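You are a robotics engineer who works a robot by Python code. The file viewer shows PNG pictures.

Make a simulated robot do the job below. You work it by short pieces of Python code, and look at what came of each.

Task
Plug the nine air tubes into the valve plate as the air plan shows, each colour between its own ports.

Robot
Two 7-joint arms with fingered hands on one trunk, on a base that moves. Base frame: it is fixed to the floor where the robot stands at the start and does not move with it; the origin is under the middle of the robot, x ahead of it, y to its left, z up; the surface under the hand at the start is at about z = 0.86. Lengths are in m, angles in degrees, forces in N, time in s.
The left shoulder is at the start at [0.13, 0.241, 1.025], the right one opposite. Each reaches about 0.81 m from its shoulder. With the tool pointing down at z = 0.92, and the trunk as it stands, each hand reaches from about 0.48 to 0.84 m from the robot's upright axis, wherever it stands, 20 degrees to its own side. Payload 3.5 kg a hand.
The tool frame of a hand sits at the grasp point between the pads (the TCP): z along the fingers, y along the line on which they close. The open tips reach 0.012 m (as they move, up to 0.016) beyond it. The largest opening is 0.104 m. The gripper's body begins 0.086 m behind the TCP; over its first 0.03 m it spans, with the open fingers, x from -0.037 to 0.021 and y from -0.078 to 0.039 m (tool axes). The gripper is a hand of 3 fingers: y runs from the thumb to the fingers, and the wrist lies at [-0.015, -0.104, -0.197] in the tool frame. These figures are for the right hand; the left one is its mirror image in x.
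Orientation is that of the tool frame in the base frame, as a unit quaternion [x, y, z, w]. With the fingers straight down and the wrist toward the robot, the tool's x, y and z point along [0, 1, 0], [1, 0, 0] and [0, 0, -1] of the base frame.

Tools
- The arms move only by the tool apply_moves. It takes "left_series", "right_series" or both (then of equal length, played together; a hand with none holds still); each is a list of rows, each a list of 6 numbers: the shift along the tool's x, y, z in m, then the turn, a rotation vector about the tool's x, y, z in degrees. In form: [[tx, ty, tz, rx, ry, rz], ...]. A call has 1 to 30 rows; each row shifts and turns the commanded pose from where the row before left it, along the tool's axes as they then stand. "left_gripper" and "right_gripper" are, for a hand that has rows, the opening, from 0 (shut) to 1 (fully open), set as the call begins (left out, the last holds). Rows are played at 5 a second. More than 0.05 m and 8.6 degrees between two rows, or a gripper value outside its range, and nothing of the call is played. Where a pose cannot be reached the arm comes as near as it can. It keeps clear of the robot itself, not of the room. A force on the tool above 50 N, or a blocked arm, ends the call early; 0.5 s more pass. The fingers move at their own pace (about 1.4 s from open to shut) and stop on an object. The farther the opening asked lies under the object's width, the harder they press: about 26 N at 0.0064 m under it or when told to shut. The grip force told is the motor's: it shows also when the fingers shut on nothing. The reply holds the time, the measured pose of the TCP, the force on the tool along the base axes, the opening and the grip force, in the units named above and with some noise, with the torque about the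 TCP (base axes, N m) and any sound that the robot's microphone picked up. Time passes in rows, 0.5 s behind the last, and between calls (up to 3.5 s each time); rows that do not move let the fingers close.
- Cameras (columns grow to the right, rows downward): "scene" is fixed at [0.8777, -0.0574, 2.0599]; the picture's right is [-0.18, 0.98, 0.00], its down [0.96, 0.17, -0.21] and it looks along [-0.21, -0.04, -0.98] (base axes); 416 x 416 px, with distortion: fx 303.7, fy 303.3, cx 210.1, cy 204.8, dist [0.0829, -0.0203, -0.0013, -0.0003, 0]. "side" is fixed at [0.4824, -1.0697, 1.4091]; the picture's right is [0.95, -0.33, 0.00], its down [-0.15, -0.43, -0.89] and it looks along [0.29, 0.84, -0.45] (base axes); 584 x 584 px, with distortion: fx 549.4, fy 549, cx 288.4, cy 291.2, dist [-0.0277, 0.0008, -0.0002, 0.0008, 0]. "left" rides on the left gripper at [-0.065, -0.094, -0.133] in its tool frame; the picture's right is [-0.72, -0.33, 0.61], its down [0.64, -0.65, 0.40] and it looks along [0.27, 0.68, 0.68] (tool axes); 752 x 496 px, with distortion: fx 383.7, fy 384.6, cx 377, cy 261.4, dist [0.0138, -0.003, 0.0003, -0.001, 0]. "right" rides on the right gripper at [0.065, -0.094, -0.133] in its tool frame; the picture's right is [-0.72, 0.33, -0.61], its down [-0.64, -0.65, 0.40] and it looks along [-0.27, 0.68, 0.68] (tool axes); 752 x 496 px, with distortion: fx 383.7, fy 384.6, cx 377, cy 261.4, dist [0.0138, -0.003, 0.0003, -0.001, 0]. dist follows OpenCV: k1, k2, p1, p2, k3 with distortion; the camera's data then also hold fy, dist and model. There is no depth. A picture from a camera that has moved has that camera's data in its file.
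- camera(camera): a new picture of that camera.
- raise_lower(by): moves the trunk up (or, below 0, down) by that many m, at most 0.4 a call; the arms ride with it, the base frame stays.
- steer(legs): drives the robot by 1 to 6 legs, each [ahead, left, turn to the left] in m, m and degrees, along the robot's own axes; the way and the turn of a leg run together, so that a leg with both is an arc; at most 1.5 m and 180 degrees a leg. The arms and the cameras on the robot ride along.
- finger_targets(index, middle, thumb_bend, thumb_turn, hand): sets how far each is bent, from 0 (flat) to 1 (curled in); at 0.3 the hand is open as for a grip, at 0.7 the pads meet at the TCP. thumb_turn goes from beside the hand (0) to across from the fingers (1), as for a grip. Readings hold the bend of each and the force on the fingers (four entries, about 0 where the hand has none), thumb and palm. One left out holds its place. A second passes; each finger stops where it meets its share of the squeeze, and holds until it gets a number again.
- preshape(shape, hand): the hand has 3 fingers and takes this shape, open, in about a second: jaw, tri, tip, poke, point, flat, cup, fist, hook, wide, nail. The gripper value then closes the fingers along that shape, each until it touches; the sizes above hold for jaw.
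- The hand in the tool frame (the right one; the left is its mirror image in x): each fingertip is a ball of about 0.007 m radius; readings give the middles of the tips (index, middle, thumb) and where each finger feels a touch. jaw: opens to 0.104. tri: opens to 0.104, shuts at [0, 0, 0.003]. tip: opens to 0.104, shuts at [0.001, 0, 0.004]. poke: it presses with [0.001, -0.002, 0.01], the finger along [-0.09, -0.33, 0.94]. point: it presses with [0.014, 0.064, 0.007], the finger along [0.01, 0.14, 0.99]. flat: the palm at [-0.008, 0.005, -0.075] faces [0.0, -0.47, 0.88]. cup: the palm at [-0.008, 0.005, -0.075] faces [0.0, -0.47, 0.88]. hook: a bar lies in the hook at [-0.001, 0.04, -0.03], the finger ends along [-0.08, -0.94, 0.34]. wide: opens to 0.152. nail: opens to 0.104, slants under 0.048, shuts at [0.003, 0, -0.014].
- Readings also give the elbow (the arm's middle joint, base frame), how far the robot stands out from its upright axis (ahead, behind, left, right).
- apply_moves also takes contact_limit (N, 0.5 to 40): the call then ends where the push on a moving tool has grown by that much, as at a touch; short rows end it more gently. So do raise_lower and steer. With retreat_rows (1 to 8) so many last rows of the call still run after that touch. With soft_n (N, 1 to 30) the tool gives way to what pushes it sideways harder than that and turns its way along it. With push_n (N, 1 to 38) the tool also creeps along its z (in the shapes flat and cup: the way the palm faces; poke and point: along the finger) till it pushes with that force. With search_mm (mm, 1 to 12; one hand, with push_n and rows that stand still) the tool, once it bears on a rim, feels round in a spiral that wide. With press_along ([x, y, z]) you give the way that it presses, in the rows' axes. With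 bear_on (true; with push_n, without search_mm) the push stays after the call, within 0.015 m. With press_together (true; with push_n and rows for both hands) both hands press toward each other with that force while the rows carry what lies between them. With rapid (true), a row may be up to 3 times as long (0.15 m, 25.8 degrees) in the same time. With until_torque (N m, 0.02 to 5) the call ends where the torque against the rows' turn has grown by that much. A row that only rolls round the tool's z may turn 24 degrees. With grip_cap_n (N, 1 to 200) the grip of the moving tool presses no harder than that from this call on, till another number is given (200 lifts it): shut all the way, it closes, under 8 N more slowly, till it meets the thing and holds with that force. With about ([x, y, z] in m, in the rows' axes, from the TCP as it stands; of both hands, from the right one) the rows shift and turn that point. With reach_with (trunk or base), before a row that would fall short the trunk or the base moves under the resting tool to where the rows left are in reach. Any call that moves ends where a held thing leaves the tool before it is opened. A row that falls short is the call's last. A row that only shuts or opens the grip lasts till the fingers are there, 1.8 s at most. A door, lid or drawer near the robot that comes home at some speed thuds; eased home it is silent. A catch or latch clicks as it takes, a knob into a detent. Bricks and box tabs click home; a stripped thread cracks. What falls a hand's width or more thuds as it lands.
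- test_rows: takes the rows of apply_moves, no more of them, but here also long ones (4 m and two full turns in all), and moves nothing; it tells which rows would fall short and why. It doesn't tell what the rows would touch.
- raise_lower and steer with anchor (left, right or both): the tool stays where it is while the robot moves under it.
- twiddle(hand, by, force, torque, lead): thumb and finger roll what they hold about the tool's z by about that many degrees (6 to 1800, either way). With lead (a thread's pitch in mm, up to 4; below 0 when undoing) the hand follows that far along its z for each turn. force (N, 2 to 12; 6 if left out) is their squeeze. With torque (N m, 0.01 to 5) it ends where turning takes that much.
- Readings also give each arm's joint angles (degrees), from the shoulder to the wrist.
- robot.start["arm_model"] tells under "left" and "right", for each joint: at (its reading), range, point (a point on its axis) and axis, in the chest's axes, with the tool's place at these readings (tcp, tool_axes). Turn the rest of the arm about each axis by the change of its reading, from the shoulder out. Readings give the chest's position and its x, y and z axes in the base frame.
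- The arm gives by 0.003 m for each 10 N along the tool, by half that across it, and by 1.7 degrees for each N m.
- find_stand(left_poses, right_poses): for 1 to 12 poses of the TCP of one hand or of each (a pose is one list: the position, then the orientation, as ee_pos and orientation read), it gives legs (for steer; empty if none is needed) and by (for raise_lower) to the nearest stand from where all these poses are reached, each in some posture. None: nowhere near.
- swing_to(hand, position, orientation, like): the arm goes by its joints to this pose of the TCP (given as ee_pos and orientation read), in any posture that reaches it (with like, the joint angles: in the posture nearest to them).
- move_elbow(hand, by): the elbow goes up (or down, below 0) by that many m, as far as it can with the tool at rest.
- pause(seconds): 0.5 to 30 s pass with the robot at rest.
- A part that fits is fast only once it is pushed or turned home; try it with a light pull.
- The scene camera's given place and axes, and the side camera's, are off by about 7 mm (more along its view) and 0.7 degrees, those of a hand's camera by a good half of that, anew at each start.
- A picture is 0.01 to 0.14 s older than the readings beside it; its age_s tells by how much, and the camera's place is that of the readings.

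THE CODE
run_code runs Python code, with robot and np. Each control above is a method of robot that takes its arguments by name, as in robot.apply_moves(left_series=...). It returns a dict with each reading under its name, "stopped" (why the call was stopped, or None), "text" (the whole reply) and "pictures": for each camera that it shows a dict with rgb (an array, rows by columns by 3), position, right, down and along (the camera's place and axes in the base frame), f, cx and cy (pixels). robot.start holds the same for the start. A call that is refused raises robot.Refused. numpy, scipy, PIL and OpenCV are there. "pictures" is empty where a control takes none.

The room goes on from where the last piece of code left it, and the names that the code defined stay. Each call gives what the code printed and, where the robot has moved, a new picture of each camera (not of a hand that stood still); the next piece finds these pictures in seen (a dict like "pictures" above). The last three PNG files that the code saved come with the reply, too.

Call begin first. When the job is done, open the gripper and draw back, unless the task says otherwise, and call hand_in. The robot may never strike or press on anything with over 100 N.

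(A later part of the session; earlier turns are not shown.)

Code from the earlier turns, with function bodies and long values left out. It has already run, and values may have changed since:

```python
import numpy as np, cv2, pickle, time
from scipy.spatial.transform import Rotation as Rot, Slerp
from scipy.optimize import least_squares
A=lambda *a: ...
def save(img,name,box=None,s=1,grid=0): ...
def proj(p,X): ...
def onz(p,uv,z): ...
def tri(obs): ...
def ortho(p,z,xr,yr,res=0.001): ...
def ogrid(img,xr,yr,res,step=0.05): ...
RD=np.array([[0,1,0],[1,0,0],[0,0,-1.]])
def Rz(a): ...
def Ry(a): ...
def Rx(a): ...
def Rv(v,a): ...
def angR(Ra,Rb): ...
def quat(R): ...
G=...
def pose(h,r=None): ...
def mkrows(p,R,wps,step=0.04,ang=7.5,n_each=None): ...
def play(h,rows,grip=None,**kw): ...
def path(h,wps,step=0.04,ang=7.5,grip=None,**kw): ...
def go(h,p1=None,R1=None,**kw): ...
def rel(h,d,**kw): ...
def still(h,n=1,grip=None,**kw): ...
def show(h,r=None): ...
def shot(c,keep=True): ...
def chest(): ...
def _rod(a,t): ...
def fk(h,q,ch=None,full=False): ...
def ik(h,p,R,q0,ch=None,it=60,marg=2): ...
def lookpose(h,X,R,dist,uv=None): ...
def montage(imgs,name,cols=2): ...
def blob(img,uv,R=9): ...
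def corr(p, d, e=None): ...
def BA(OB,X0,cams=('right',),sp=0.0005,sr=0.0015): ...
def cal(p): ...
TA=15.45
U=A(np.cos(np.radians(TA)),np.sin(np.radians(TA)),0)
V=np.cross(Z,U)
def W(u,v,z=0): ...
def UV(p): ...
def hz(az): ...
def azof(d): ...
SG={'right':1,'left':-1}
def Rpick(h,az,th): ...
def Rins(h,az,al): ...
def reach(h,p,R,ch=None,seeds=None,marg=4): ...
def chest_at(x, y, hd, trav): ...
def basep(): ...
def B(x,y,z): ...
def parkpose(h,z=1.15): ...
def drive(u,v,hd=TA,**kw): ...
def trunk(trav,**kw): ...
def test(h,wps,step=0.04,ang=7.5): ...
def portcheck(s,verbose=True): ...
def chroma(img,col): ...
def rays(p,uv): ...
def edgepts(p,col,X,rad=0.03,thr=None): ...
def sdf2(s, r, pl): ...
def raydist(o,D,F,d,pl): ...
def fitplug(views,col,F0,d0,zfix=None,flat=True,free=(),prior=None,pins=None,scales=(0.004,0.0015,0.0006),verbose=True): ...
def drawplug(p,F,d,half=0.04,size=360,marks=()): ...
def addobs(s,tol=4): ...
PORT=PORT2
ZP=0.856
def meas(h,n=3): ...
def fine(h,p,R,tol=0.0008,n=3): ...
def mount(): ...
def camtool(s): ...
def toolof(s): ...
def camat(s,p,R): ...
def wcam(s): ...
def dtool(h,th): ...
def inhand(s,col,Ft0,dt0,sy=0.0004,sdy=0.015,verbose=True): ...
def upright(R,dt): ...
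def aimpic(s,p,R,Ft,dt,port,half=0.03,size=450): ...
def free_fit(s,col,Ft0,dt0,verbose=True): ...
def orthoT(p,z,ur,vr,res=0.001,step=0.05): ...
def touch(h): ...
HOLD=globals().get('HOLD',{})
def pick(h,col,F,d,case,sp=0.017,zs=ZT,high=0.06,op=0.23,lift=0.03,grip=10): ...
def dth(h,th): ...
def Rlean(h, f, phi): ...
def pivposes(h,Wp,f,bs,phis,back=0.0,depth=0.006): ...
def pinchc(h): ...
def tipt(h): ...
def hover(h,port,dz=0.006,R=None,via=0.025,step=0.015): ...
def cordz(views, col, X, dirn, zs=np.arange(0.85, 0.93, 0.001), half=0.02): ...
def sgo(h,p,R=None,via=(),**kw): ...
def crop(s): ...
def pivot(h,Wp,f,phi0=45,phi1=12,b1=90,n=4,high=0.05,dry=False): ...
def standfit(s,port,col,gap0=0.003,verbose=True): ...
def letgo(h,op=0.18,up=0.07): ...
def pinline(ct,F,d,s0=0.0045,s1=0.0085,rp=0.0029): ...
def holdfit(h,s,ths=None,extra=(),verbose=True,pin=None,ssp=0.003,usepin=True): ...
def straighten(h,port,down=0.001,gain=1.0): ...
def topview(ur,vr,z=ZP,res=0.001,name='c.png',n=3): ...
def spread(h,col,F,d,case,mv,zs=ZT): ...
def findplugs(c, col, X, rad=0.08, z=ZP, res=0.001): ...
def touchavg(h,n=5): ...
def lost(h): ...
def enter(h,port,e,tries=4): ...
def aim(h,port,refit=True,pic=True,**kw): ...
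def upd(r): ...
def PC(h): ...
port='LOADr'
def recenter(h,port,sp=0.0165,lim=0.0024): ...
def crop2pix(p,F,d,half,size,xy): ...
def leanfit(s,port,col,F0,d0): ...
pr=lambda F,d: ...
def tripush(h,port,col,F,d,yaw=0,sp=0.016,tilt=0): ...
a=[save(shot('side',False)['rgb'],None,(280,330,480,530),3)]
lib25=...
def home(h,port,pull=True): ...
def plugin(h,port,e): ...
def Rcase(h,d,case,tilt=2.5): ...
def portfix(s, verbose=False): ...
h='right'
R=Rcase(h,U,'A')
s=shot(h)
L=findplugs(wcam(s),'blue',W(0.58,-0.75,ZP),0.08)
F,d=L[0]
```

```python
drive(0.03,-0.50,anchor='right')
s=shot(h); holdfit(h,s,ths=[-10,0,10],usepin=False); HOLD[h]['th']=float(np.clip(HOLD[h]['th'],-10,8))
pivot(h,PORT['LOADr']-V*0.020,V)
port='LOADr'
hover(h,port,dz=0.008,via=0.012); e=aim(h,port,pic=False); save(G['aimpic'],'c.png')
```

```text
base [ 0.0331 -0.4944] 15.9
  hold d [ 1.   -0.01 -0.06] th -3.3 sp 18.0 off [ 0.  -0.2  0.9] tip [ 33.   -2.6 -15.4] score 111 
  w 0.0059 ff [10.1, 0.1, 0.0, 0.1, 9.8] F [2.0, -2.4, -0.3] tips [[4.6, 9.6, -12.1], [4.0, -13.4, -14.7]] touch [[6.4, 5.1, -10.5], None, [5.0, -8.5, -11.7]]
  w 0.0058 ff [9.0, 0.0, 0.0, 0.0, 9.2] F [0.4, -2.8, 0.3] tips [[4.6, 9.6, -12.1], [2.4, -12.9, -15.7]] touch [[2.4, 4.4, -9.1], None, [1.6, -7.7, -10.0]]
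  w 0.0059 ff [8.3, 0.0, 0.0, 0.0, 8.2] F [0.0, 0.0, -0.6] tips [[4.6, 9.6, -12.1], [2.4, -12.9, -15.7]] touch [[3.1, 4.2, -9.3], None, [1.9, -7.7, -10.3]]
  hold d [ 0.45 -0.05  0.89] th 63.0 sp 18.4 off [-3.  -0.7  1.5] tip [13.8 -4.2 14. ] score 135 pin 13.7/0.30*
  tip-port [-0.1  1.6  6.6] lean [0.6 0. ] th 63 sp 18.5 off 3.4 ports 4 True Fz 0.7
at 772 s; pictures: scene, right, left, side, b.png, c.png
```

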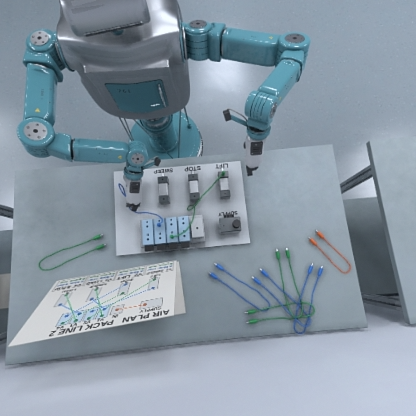

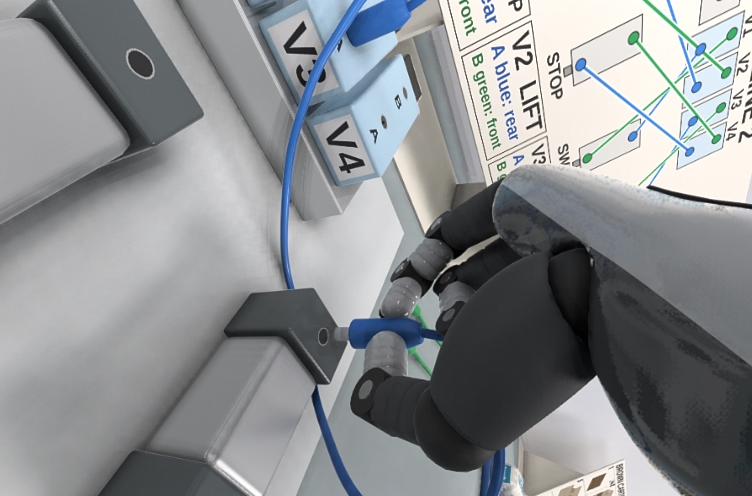

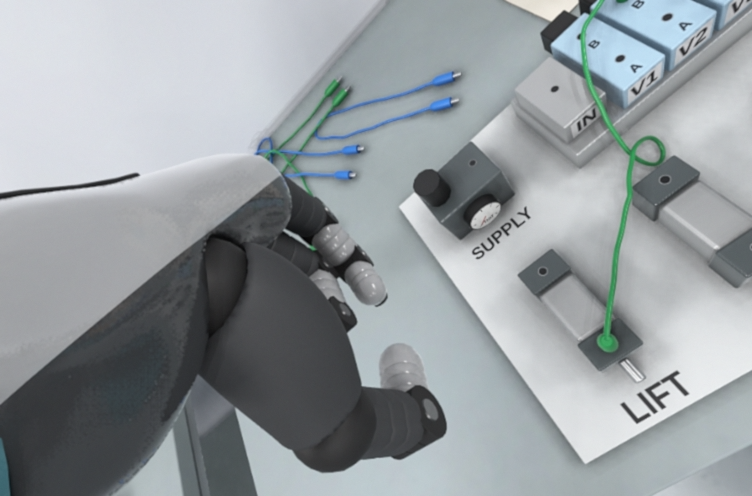

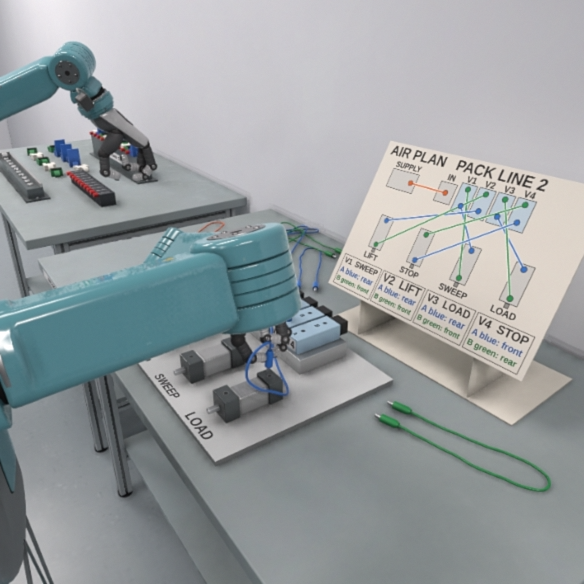

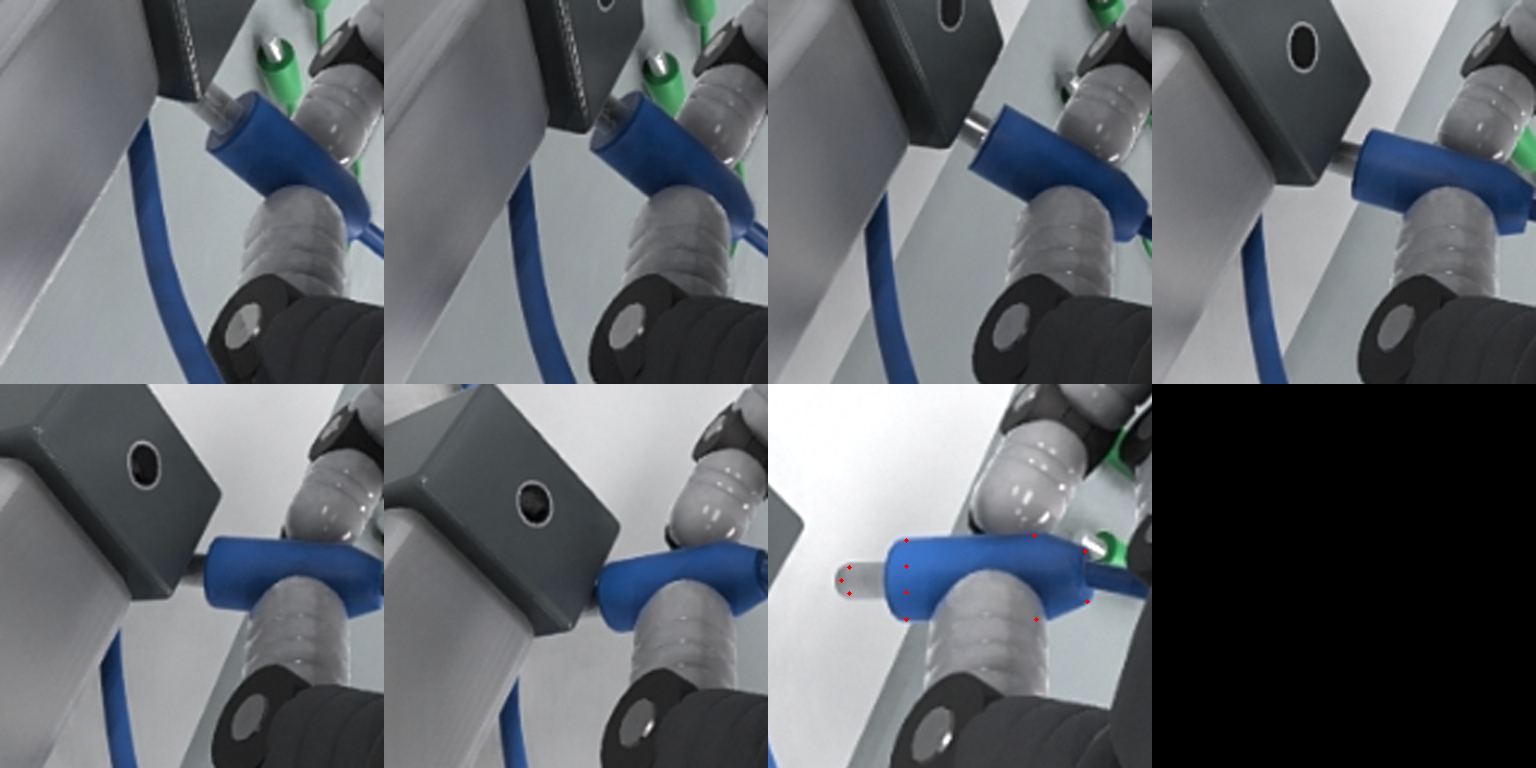

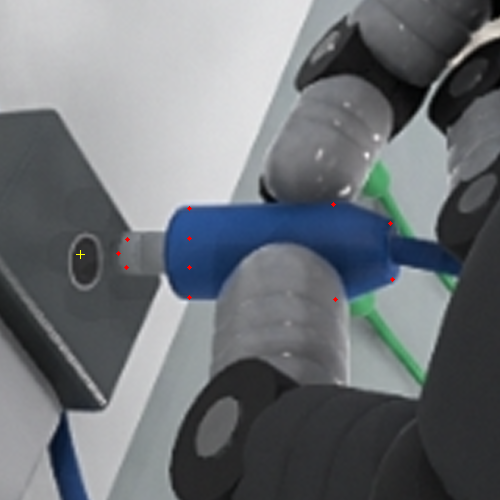

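```python
import inspect
import re
src={}
for i in range(26):
    t=open('lib%d.py'%i).read()
    for m in re.finditer(r'^def (\w+)\(.*?(?=^\S|\Z)',t,flags=re.S|re.M):
        pass
    import ast
    for n in ast.parse(t).body:
        if isinstance(n,ast.FunctionDef): src[n.name]=(i,ast.get_source_segment(t,n))
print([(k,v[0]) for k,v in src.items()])
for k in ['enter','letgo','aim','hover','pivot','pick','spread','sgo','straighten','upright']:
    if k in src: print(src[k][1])
```

```text
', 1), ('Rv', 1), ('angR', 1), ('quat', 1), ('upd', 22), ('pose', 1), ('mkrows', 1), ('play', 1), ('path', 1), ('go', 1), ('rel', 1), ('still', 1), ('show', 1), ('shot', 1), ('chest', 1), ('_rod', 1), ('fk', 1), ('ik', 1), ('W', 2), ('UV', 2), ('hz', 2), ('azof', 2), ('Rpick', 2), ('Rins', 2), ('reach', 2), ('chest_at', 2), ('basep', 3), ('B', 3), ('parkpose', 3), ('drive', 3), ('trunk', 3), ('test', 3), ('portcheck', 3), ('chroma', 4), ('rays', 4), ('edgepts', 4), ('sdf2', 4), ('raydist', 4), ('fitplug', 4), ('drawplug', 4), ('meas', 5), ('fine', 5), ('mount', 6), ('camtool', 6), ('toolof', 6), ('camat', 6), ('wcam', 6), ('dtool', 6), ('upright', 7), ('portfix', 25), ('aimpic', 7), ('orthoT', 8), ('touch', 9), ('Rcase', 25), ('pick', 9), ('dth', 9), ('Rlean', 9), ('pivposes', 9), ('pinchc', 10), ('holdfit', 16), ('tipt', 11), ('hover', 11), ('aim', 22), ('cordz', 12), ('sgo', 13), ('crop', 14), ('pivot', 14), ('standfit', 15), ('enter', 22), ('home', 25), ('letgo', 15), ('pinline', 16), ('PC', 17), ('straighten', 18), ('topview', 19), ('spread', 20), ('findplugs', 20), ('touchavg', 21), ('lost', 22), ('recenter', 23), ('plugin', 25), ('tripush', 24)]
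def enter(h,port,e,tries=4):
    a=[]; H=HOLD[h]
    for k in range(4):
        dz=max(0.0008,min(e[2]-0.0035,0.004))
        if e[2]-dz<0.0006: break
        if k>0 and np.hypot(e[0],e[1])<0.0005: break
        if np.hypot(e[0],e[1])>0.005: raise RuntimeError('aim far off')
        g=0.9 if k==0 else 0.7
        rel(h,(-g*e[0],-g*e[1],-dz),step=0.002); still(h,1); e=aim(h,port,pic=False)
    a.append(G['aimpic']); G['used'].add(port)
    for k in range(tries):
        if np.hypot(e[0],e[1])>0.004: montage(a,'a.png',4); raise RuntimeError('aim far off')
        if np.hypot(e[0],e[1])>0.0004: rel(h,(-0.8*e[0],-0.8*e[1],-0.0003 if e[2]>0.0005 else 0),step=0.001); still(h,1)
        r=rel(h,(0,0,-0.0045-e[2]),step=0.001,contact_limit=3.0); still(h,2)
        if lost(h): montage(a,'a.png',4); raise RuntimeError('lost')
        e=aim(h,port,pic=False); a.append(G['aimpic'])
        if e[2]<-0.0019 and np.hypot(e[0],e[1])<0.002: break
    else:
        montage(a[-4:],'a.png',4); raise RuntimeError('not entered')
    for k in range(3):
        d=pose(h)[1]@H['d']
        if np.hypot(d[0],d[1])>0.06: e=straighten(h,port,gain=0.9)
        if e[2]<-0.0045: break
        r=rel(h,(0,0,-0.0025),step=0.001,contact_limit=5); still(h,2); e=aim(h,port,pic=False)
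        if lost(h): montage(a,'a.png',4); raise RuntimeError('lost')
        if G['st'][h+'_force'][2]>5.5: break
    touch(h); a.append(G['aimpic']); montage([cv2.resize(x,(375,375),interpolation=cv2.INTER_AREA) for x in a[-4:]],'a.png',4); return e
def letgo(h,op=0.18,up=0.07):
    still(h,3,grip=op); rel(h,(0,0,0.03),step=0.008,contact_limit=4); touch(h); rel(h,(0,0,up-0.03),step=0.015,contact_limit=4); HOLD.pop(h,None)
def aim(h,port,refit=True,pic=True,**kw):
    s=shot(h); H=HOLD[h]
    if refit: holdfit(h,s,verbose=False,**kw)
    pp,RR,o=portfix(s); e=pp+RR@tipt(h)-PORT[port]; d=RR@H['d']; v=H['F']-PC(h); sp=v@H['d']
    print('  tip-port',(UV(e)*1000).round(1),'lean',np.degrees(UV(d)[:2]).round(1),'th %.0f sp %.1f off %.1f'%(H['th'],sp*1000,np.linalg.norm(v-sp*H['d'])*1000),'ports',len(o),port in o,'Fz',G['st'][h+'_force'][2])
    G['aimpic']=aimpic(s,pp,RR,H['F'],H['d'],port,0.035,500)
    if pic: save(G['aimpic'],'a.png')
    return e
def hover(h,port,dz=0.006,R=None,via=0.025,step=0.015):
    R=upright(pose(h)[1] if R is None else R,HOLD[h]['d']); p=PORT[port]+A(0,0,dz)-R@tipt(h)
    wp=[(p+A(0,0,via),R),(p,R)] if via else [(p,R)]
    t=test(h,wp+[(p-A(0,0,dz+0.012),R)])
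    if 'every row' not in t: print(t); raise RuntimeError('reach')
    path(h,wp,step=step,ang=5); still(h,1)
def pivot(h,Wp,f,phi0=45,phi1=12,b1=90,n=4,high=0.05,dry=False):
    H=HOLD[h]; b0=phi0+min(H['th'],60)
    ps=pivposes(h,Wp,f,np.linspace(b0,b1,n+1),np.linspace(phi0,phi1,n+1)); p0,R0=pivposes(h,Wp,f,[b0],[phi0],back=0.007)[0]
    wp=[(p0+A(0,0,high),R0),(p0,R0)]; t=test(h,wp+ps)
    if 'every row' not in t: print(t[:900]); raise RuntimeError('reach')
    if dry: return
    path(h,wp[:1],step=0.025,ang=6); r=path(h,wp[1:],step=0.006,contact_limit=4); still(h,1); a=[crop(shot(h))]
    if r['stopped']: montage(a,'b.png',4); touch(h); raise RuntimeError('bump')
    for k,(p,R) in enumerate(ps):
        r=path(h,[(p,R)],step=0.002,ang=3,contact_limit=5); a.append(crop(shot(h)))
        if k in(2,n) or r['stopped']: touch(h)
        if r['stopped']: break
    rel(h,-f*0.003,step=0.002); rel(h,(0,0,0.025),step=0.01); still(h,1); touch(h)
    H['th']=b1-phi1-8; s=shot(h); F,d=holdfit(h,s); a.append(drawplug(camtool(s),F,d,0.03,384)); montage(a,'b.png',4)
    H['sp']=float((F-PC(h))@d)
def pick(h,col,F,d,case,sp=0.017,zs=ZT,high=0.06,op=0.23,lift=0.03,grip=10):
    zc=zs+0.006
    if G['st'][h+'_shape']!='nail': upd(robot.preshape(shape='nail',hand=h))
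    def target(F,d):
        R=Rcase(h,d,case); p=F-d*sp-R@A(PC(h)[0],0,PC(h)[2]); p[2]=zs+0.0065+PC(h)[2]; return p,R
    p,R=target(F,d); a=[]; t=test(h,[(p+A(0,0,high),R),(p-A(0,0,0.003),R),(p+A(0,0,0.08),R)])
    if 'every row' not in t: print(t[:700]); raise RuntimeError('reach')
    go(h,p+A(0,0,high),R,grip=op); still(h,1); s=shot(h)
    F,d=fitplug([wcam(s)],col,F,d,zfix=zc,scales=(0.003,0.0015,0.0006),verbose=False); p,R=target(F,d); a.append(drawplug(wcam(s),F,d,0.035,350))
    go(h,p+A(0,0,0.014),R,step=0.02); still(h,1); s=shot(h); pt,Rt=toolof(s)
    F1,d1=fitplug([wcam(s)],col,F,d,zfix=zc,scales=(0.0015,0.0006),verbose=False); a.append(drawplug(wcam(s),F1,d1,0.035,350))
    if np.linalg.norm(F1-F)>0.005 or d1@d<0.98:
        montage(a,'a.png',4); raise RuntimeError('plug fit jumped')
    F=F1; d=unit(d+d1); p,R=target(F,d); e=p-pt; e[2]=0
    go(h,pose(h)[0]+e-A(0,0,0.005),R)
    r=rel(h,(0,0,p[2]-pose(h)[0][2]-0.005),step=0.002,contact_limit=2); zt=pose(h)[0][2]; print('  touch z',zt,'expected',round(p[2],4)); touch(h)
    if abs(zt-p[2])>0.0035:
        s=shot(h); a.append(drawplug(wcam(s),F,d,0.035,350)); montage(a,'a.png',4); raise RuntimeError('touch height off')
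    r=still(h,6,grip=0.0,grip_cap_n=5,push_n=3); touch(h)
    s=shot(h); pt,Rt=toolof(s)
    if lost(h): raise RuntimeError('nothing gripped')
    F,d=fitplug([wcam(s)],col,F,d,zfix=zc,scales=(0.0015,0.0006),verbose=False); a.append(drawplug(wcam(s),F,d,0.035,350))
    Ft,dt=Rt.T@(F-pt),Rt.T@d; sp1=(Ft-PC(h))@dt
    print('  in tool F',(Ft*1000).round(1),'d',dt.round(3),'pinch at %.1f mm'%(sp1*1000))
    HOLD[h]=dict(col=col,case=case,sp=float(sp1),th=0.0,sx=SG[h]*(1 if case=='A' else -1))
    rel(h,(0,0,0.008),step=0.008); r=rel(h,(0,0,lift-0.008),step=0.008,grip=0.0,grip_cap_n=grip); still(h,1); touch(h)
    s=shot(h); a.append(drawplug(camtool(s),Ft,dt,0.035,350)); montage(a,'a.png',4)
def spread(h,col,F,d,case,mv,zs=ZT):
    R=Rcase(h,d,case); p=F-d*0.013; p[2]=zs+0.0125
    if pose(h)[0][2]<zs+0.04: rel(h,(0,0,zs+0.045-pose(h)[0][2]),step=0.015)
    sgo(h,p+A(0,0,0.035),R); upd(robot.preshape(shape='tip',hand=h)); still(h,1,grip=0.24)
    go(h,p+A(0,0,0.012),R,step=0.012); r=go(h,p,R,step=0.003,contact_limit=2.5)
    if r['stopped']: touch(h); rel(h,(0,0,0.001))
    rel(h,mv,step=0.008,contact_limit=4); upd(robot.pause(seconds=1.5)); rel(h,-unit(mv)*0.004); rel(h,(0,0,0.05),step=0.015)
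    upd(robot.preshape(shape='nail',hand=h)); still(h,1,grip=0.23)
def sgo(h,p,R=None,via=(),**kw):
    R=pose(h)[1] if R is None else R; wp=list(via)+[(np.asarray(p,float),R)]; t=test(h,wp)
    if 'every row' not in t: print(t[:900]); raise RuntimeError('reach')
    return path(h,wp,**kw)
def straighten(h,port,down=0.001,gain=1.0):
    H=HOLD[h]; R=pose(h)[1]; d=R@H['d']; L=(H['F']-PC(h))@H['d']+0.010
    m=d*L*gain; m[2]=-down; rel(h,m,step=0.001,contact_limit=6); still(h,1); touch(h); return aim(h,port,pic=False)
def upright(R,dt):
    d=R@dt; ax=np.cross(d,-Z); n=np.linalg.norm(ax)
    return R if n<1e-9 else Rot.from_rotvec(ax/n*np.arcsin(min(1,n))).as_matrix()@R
at 772 s; pictures: none, as the robot has not moved
```

```python
e=aim(h,port,pic=False)
e=enter(h,port,e)
home(h,port)
touch(h)
```

```text
tip-port [-0.   1.6  6.6] lean [0.5 0. ] th 63 sp 18.5 off 3.4 ports 4 True Fz 0.7
  tip-port [-0.2  0.4  3.2] lean [0.3 1.1] th 63 sp 18.5 off 3.5 ports 4 True Fz -0.3
  (touch)
  tip-port [-0.5  0.7 -1. ] lean [-0.3  1.1] th 62 sp 18.4 off 3.4 ports 3 False Fz 0.5
  (touch)
  tip-port [-0.1  0.5 -1. ] lean [-0.5  0.7] th 63 sp 18.3 off 3.4 ports 3 False Fz 1.4
  (touch)
  tip-port [ 0.5 -0.7 -3.2] lean [-0.3  0.1] th 63 sp 18.4 off 3.5 ports 3 False Fz -0.1
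  tip-port [ 0.6 -0.7 -3.6] lean [-0.7  0.5] th 63 sp 18.2 off 3.5 ports 3 False Fz 4.0
  tip-port [ 0.7 -0.7 -5.2] lean [-1.4 -1.3] th 65 sp 18.1 off 3.3 ports 3 False Fz 4.8
  w 0.0065 ff [10.2, 0.0, 0.0, 0.1, 11.6] F [-0.6, -1.2, 4.8] tips [[4.6, 9.6, -12.1], [2.4, -12.9, -15.7]] touch [[1.3, 5.5, -9.3], None, [1.0, -8.1, -9.0]]
  >> heard: snap
  F[-3.7, -1.5, 11.8] gap 5.2 lean [ 0. -1.] sp 17.3 off 4.1
  F[-3.5, -0.7, 14.6] gap 4.3 lean [ 1. -1.] sp 16.6 off 3.9
  F[-4.3, -1.9, 10.8] gap 0.9 lean [-0. -1.] sp 16.6 off 3.9
  F[-4.6, -1.6, 15.7] gap 0.9 lean [-0. -1.] sp 16.5 off 3.8
  pull [-2.3, 0.8, -4.1]  standing: gap 1.1 mm xy [-0.2  0. ] lean [1.1 0.2]
  w 0.0034 ff [22.4, 0.0, 0.0, 0.0, 24.8] F [-2.3, 0.8, -4.1] tips [[2.8, 9.1, -11.3], [2.1, -13.0, -14.8]] touch [[2.3, 4.5, -6.9], None, [1.2, -9.2, -9.1]]
at 796 s; pictures: scene, right, side, a.png, b.png
```

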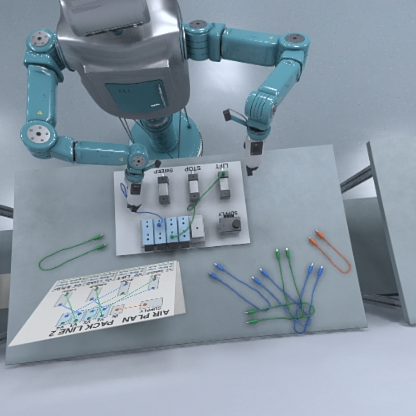

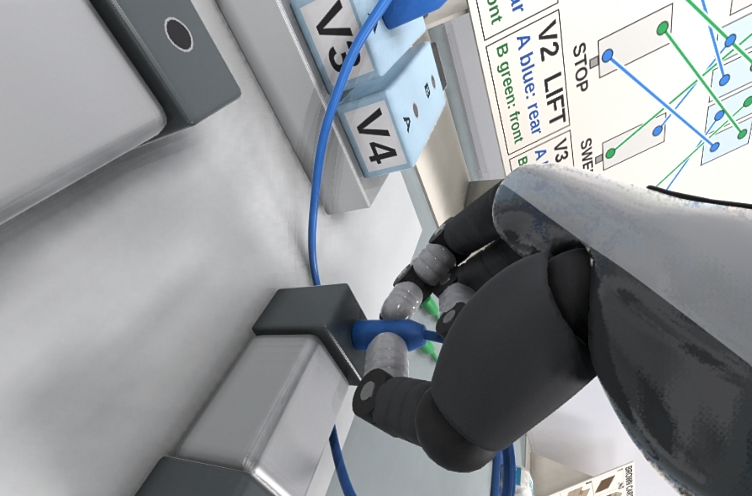

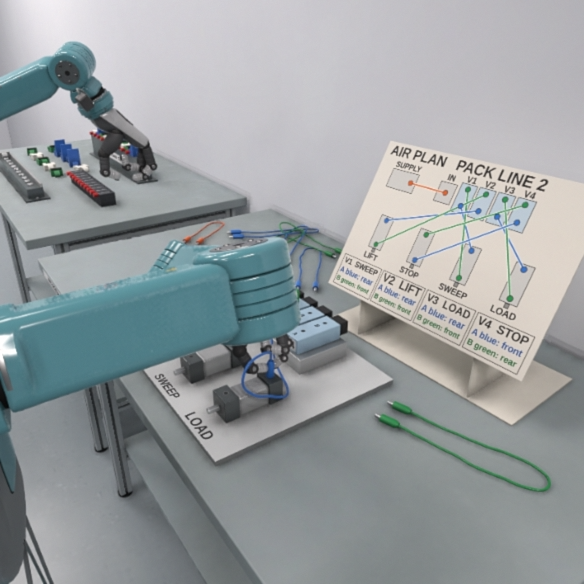

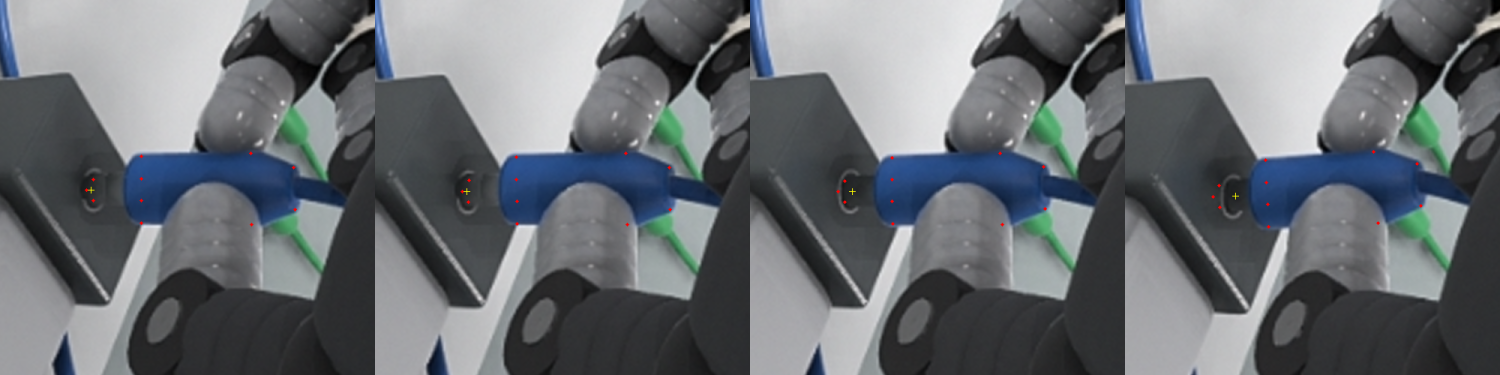

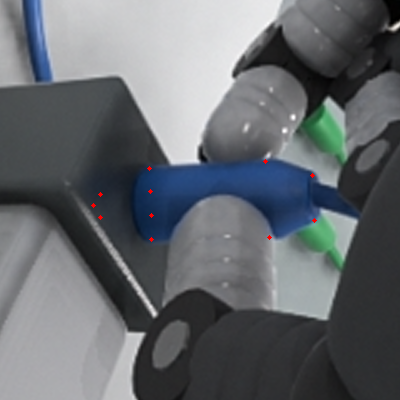

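```python
letgo(h)
rel(h,(0,0,0.06),step=0.02)
s=shot(h); sl=shot('left')
save(sl['rgb'],'a.png')
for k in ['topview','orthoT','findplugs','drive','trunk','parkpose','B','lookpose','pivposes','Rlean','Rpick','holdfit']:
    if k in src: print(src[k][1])
show()
```

```text
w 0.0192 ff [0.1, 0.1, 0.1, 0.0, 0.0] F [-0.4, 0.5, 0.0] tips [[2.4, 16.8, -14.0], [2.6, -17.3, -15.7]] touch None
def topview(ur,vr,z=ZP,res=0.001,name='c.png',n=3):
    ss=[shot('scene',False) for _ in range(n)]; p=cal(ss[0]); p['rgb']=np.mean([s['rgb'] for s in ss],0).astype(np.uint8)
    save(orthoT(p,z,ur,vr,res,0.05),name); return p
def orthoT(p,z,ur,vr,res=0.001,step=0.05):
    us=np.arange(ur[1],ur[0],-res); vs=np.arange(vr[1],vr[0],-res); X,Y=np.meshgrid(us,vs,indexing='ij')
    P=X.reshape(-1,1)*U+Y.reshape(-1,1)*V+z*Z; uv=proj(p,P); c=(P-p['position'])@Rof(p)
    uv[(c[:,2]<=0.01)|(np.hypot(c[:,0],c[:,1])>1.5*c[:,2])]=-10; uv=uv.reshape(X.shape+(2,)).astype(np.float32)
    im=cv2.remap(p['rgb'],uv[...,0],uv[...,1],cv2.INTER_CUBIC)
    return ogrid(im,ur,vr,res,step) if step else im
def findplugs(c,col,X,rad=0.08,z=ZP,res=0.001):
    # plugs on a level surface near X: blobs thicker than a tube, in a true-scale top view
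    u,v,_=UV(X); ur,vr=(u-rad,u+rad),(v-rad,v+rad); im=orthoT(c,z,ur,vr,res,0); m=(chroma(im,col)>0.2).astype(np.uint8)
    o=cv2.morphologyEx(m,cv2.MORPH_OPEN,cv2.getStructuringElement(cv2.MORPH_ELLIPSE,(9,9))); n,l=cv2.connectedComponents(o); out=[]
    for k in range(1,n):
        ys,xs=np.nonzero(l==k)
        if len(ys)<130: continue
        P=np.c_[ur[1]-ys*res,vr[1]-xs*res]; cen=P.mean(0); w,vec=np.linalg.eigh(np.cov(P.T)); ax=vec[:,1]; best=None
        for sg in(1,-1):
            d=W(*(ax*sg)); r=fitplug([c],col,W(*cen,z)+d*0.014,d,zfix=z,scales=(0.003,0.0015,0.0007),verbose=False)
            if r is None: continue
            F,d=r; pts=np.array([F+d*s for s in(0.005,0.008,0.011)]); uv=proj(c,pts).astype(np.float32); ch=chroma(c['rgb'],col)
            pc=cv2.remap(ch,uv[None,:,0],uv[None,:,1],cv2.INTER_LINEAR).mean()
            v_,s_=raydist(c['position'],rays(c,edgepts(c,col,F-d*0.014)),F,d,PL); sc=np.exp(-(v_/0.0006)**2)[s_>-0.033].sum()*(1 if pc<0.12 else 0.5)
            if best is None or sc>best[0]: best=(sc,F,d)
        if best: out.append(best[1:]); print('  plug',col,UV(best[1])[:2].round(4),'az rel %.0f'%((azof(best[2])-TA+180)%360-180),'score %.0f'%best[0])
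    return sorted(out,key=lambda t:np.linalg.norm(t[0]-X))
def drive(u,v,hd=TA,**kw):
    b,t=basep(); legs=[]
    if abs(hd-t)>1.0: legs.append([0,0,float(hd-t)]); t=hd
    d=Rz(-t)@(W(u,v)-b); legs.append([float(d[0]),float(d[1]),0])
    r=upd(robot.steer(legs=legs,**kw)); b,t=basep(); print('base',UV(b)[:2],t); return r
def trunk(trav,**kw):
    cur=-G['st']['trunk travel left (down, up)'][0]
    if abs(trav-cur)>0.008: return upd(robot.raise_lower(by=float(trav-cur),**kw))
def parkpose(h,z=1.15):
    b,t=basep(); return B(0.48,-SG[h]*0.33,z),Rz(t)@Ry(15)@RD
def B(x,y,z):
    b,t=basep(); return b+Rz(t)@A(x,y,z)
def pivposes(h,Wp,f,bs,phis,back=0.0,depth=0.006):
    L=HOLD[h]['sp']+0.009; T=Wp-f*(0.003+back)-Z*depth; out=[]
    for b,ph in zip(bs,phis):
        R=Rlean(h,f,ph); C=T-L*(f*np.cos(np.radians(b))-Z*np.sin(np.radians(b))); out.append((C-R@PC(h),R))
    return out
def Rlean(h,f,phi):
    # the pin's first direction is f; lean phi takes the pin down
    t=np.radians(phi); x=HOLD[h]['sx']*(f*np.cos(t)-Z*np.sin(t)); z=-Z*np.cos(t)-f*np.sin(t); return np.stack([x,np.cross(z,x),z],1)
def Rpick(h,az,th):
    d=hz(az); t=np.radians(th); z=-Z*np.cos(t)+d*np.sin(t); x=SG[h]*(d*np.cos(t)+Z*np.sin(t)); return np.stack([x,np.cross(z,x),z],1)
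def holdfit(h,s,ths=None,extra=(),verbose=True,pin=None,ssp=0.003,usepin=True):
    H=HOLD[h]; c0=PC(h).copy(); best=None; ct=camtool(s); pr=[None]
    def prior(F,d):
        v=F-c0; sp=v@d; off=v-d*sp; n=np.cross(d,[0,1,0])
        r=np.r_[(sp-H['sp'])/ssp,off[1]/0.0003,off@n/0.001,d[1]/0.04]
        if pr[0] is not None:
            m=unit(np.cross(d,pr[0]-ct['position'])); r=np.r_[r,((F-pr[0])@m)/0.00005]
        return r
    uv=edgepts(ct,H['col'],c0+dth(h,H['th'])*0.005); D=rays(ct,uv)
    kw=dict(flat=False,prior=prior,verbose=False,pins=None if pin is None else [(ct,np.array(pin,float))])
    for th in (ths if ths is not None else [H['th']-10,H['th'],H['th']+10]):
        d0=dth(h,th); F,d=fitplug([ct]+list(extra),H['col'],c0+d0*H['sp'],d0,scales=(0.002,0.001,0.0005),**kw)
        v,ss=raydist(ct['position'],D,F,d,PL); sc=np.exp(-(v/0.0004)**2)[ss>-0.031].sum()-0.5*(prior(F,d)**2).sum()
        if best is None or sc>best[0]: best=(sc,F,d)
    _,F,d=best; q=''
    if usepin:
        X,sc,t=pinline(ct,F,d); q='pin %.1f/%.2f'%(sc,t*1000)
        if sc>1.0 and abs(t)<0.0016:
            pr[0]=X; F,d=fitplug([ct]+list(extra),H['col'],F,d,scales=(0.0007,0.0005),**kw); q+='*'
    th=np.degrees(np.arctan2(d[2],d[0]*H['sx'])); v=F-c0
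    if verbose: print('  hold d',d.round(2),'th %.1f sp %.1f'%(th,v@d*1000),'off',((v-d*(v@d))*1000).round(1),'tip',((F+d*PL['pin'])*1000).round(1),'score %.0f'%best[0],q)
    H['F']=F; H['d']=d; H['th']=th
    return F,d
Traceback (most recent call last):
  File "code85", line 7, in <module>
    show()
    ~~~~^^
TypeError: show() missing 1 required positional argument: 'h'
at 803 s; pictures: scene, right, side, a.png
```

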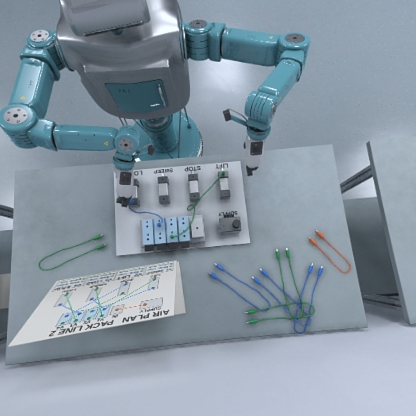

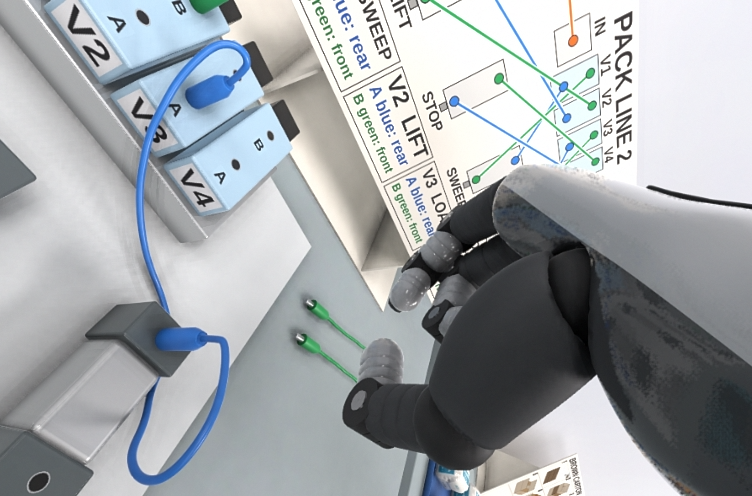

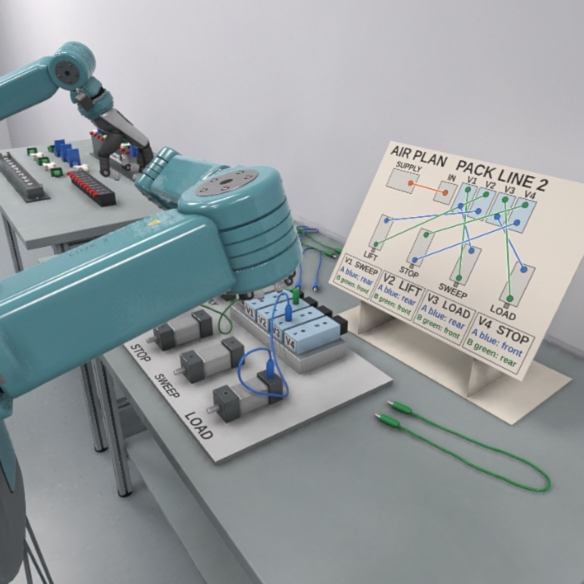

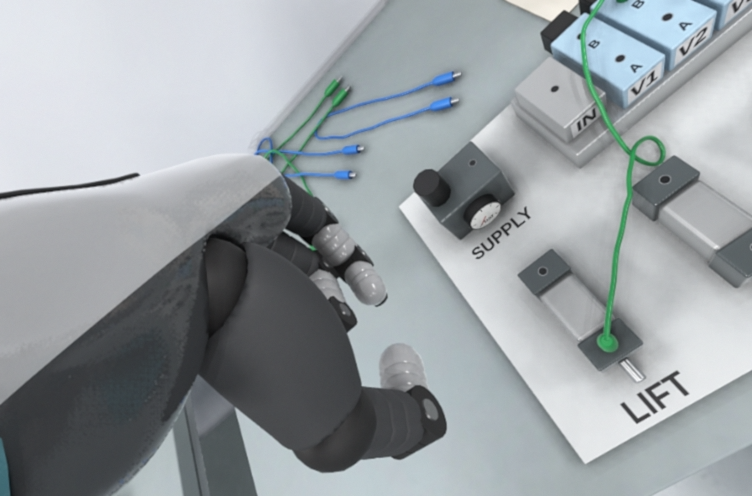

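```python
show('right'); show('left')
p,R=pose('right')
sgo('right',B(0.46,-0.36,1.14),Rz(TA)@Ry(15)@RD,via=[(p+A(0,0,0.04),R)],step=0.03)
drive(0.06,-0.42); trunk(0.22)
h='left'
d=hz(TA-130); X=W(0.84,-0.26,ZP)
R=Rcase(h,d,'A'); 
print(test(h,[(X+A(0,0,0.16),R),(X+A(0,0,0.0),R)])[:600])
p0,R0=pose(h); print(UV(p0))
sgo(h,X+A(0,0,0.13),R,via=[(np.r_[p0[:2],1.08],R0)],step=0.03)
s=shot(h); L=findplugs(wcam(s),'blue',X,0.09)
save(orthoT(wcam(s),ZP,(0.70,1.12),(-0.42,0.25),0.0006,0.05),'a.png')
```

```text
right t 803.4 p [0.6926, -0.3942, 1.0383] F [0.5, -0.9, -0.6] T [0.01, 0.0, -0.01] w 0.019 ff [0.0, 0.1, 0.0, 0.0, 0.1, 0.0] q [114.0, 11.8, -98.1, 99.2, 61.4, -102.6, 74.6]
left t 803.4 p [0.5225, 0.0062, 1.1215] F [0.0, 0.0, 0.0] T [-0.01, 0.01, -0.03] w 0.0231 ff [0.0, 0.0, 0.0, 0.0, 0.1, 0.0] q [124.7, 69.1, -89.8, 104.7, 90.6, -90.7, 35.3]
base [ 0.0624 -0.4183] 16.1
left hand would fall short: row 9, 10 (row 9: the arm is stretched; short by 0.012 m and 1.0 degrees; the last pose is in reach with the trunk moved by -0.1 m; with reach_with the robot looks for a place from which the rows are in reach)
left fingertips at the last pose, as now bent (base frame): [[0.895, -0.037, 0.867], [0.878, -0.016, 0.9], [0.86, -0.02, 0.867]]
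[ 0.5312 -0.0582  1.0765]
left hand would fall short: row 10, 11 (row 10: the arm is stretched; short by 0.006 m and 1.0 degrees; no clear posture reaches the last pose from here; it does with the base 0.1 m ahead and 0.0 to the left; it does with the tool turned by [10.0, -28.0, 1.0] degrees about the base axes; with reach_with the robot looks for a place from which the rows are in reach)
left fingertips at the last pose, as now bent (base frame): [[0.896, -0.037, 0.998], [0.879, -0.016, 1.03], [0.861, -0.02, 0.997]]
Traceback (most recent call last):
  File "code86", line 10, in <module>
    sgo(h,X+A(0,0,0.13),R,via=[(np.r_[p0[:2],1.08],R0)],step=0.03)
    ~~~^^^^^^^^^^^^^^^^^^^^^^^^^^^^^^^^^^^^^^^^^^^^^^^^^^^^^^^^^^^
RuntimeError: reach
at 809 s; pictures: scene, right, left, side
```

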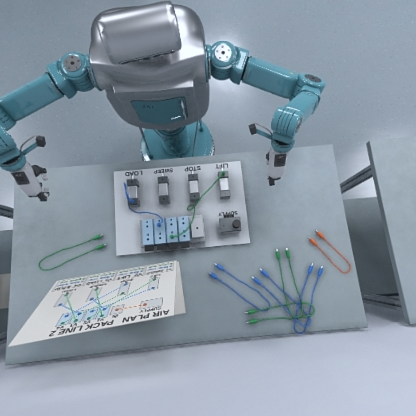

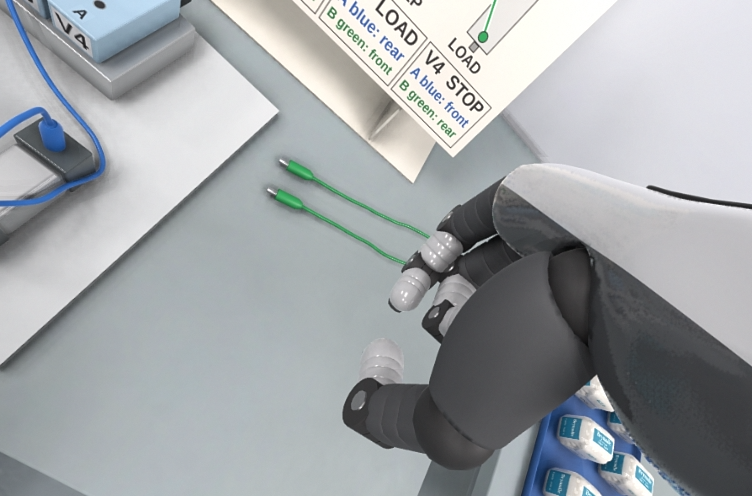

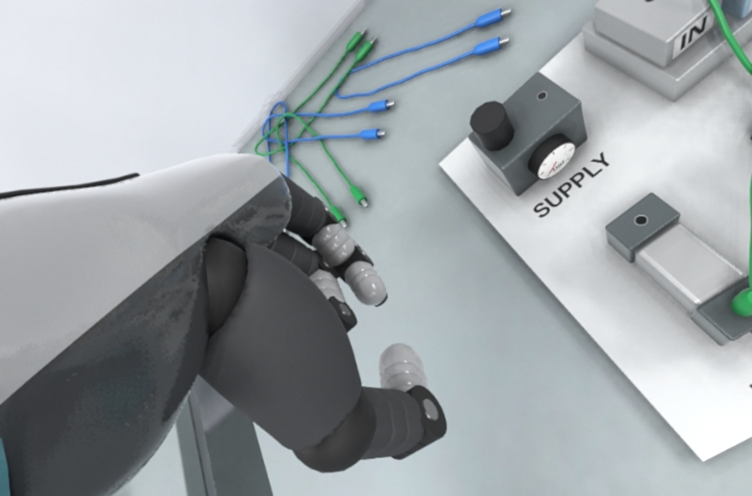

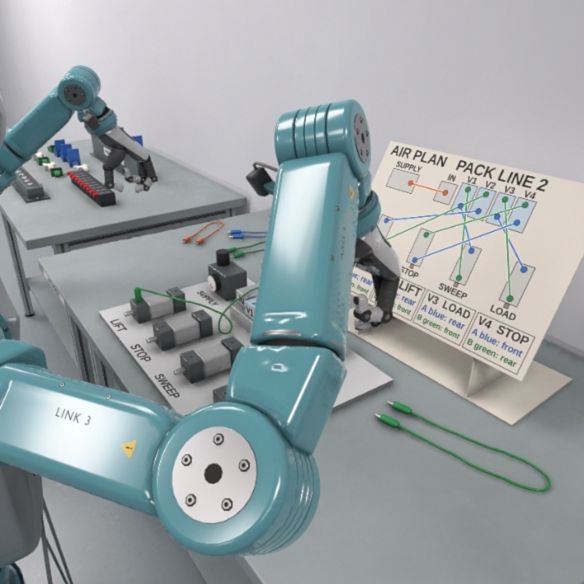

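```python
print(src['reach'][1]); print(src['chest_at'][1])
r=trunk(0.11); print(r['stopped'], UV(np.array(G['st']['chest position'])), pose('left')[0], pose('right')[0])
print(test(h,[(X+A(0,0,0.13),R),(X+A(0,0,0.0),R)])[:400])
p0,R0=pose(h)
sgo(h,X+A(0,0,0.11),R,via=[(np.r_[p0[:2],1.04],R0)],step=0.03)
s=shot(h); L=findplugs(wcam(s),'blue',X,0.09)
save(orthoT(wcam(s),ZP,(0.70,1.12),(-0.42,0.25),0.0006,0.05),'a.png')
```

```text
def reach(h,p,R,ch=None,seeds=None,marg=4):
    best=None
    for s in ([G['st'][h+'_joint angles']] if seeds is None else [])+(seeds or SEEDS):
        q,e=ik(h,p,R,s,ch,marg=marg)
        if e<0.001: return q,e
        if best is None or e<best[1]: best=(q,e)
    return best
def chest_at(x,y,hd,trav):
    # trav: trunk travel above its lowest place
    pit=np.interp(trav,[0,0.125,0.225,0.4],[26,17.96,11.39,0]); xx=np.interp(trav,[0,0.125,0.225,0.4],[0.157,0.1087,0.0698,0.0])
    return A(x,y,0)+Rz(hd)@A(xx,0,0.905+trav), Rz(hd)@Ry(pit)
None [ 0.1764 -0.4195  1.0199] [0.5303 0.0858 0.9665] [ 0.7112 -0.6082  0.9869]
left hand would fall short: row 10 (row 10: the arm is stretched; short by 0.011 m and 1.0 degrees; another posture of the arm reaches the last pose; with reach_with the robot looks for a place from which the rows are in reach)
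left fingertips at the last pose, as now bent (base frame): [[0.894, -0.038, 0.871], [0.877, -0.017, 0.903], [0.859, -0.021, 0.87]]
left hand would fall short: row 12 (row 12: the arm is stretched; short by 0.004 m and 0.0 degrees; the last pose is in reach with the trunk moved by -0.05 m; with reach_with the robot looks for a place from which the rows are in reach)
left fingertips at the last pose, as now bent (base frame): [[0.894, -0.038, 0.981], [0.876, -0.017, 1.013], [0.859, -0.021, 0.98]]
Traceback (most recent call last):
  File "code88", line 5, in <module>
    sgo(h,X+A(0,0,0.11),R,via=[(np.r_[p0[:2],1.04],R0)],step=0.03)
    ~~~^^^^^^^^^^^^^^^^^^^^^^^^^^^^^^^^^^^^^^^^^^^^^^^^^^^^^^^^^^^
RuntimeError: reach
at 811 s; pictures: scene, right, left, side
```

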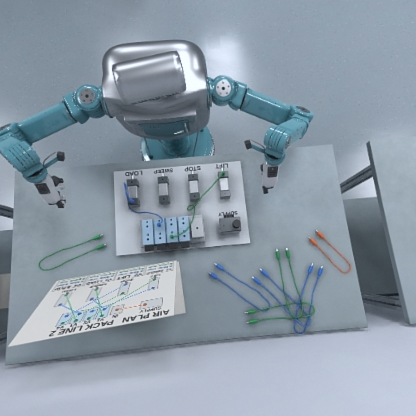

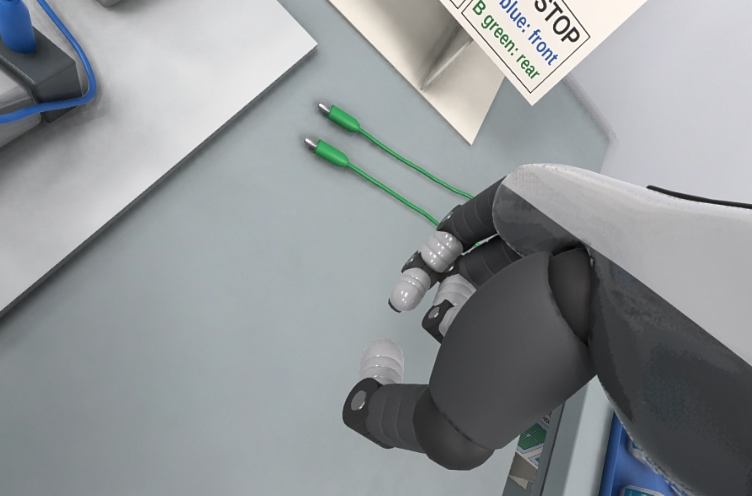

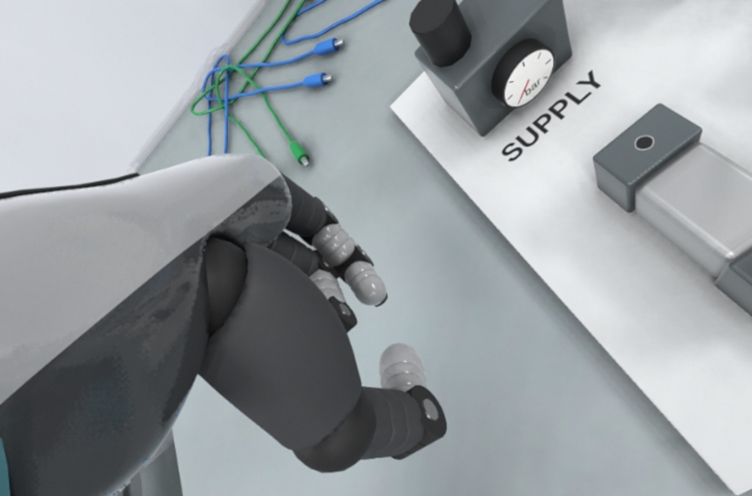

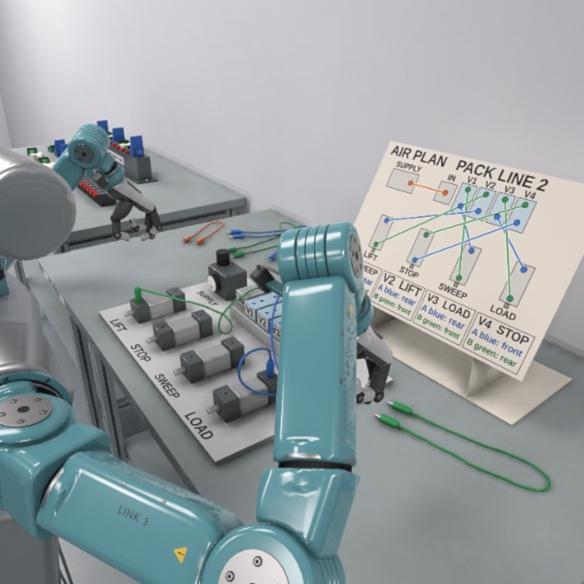

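```python
sgo('right',B(0.42,-0.40,1.08),Rz(TA-15)@Ry(10)@RD,step=0.03)
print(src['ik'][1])
def margin(h,p,R,ch,seeds=None):
    q,e=reach(h,p,R,ch,seeds=seeds,marg=3)
    return (q,e)
def chat(u,v,hd,trav):
    b=W(u,v); return chest_at(b[0],b[1],hd,trav)
HOLD['left']=dict(col='blue',case='A',sp=0.0155,th=0.0,sx=SG['left'])
pv=pivposes('left',PORT['LIFTr']+V*0.02,-V,[45,90],[45,12]); HOLD.pop('left')
Rin=Rlean('left',-V,27) if False else None
d=hz(TA-130); Rp=Rcase('left',d,'A')
ps={'p1':(W(0.838,-0.245,0.875),Rp),'p1h':(W(0.838,-0.245,0.96),Rp),'p2':(W(0.87,-0.27,0.875),Rp),'p2h':(W(0.87,-0.27,0.96),Rp),'pv0':pv[0],'pv1':pv[1]}
for st in [(0.075,-0.43,TA,0.05),(0.075,-0.43,TA-15,0.11),(0.075,-0.43,TA-25,0.15),(0.075,-0.43,TA-25,0.22),(0.075,-0.43,TA-35,0.22)]:
    ch=chat(*st); print(st,[(k,round(e,3),int(q[3])) for k,(p,R_) in ps.items() for q,e in [margin('left',p,R_,ch)]])
```

```text
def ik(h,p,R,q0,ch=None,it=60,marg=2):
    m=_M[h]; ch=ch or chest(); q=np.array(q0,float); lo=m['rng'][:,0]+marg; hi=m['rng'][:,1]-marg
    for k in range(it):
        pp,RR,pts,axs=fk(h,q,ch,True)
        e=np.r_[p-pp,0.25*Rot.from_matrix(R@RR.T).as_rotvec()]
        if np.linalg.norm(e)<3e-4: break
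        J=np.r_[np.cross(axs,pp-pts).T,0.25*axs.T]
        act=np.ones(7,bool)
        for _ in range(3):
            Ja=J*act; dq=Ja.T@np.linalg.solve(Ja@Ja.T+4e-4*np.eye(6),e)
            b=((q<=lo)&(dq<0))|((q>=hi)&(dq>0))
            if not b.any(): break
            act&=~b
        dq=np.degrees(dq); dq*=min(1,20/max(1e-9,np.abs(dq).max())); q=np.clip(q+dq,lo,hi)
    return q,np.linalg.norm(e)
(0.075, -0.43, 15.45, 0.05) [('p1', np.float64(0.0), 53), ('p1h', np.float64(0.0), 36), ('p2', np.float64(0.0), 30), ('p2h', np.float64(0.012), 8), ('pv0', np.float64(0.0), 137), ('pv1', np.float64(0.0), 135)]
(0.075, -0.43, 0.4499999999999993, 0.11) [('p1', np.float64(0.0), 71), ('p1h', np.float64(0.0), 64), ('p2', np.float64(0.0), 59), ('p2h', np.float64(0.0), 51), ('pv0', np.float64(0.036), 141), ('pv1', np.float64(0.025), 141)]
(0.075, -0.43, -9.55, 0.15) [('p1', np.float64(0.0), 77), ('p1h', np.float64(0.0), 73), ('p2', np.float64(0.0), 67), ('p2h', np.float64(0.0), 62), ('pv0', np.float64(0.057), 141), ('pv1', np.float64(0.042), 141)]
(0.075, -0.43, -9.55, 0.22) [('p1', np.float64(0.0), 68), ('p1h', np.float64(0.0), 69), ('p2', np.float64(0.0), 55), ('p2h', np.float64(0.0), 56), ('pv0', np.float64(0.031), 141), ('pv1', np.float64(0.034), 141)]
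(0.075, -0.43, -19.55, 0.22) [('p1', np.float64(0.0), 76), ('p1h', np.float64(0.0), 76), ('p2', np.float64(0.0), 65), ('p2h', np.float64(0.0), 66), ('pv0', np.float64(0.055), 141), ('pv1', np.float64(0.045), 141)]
at 812 s; pictures: scene, right, side
```

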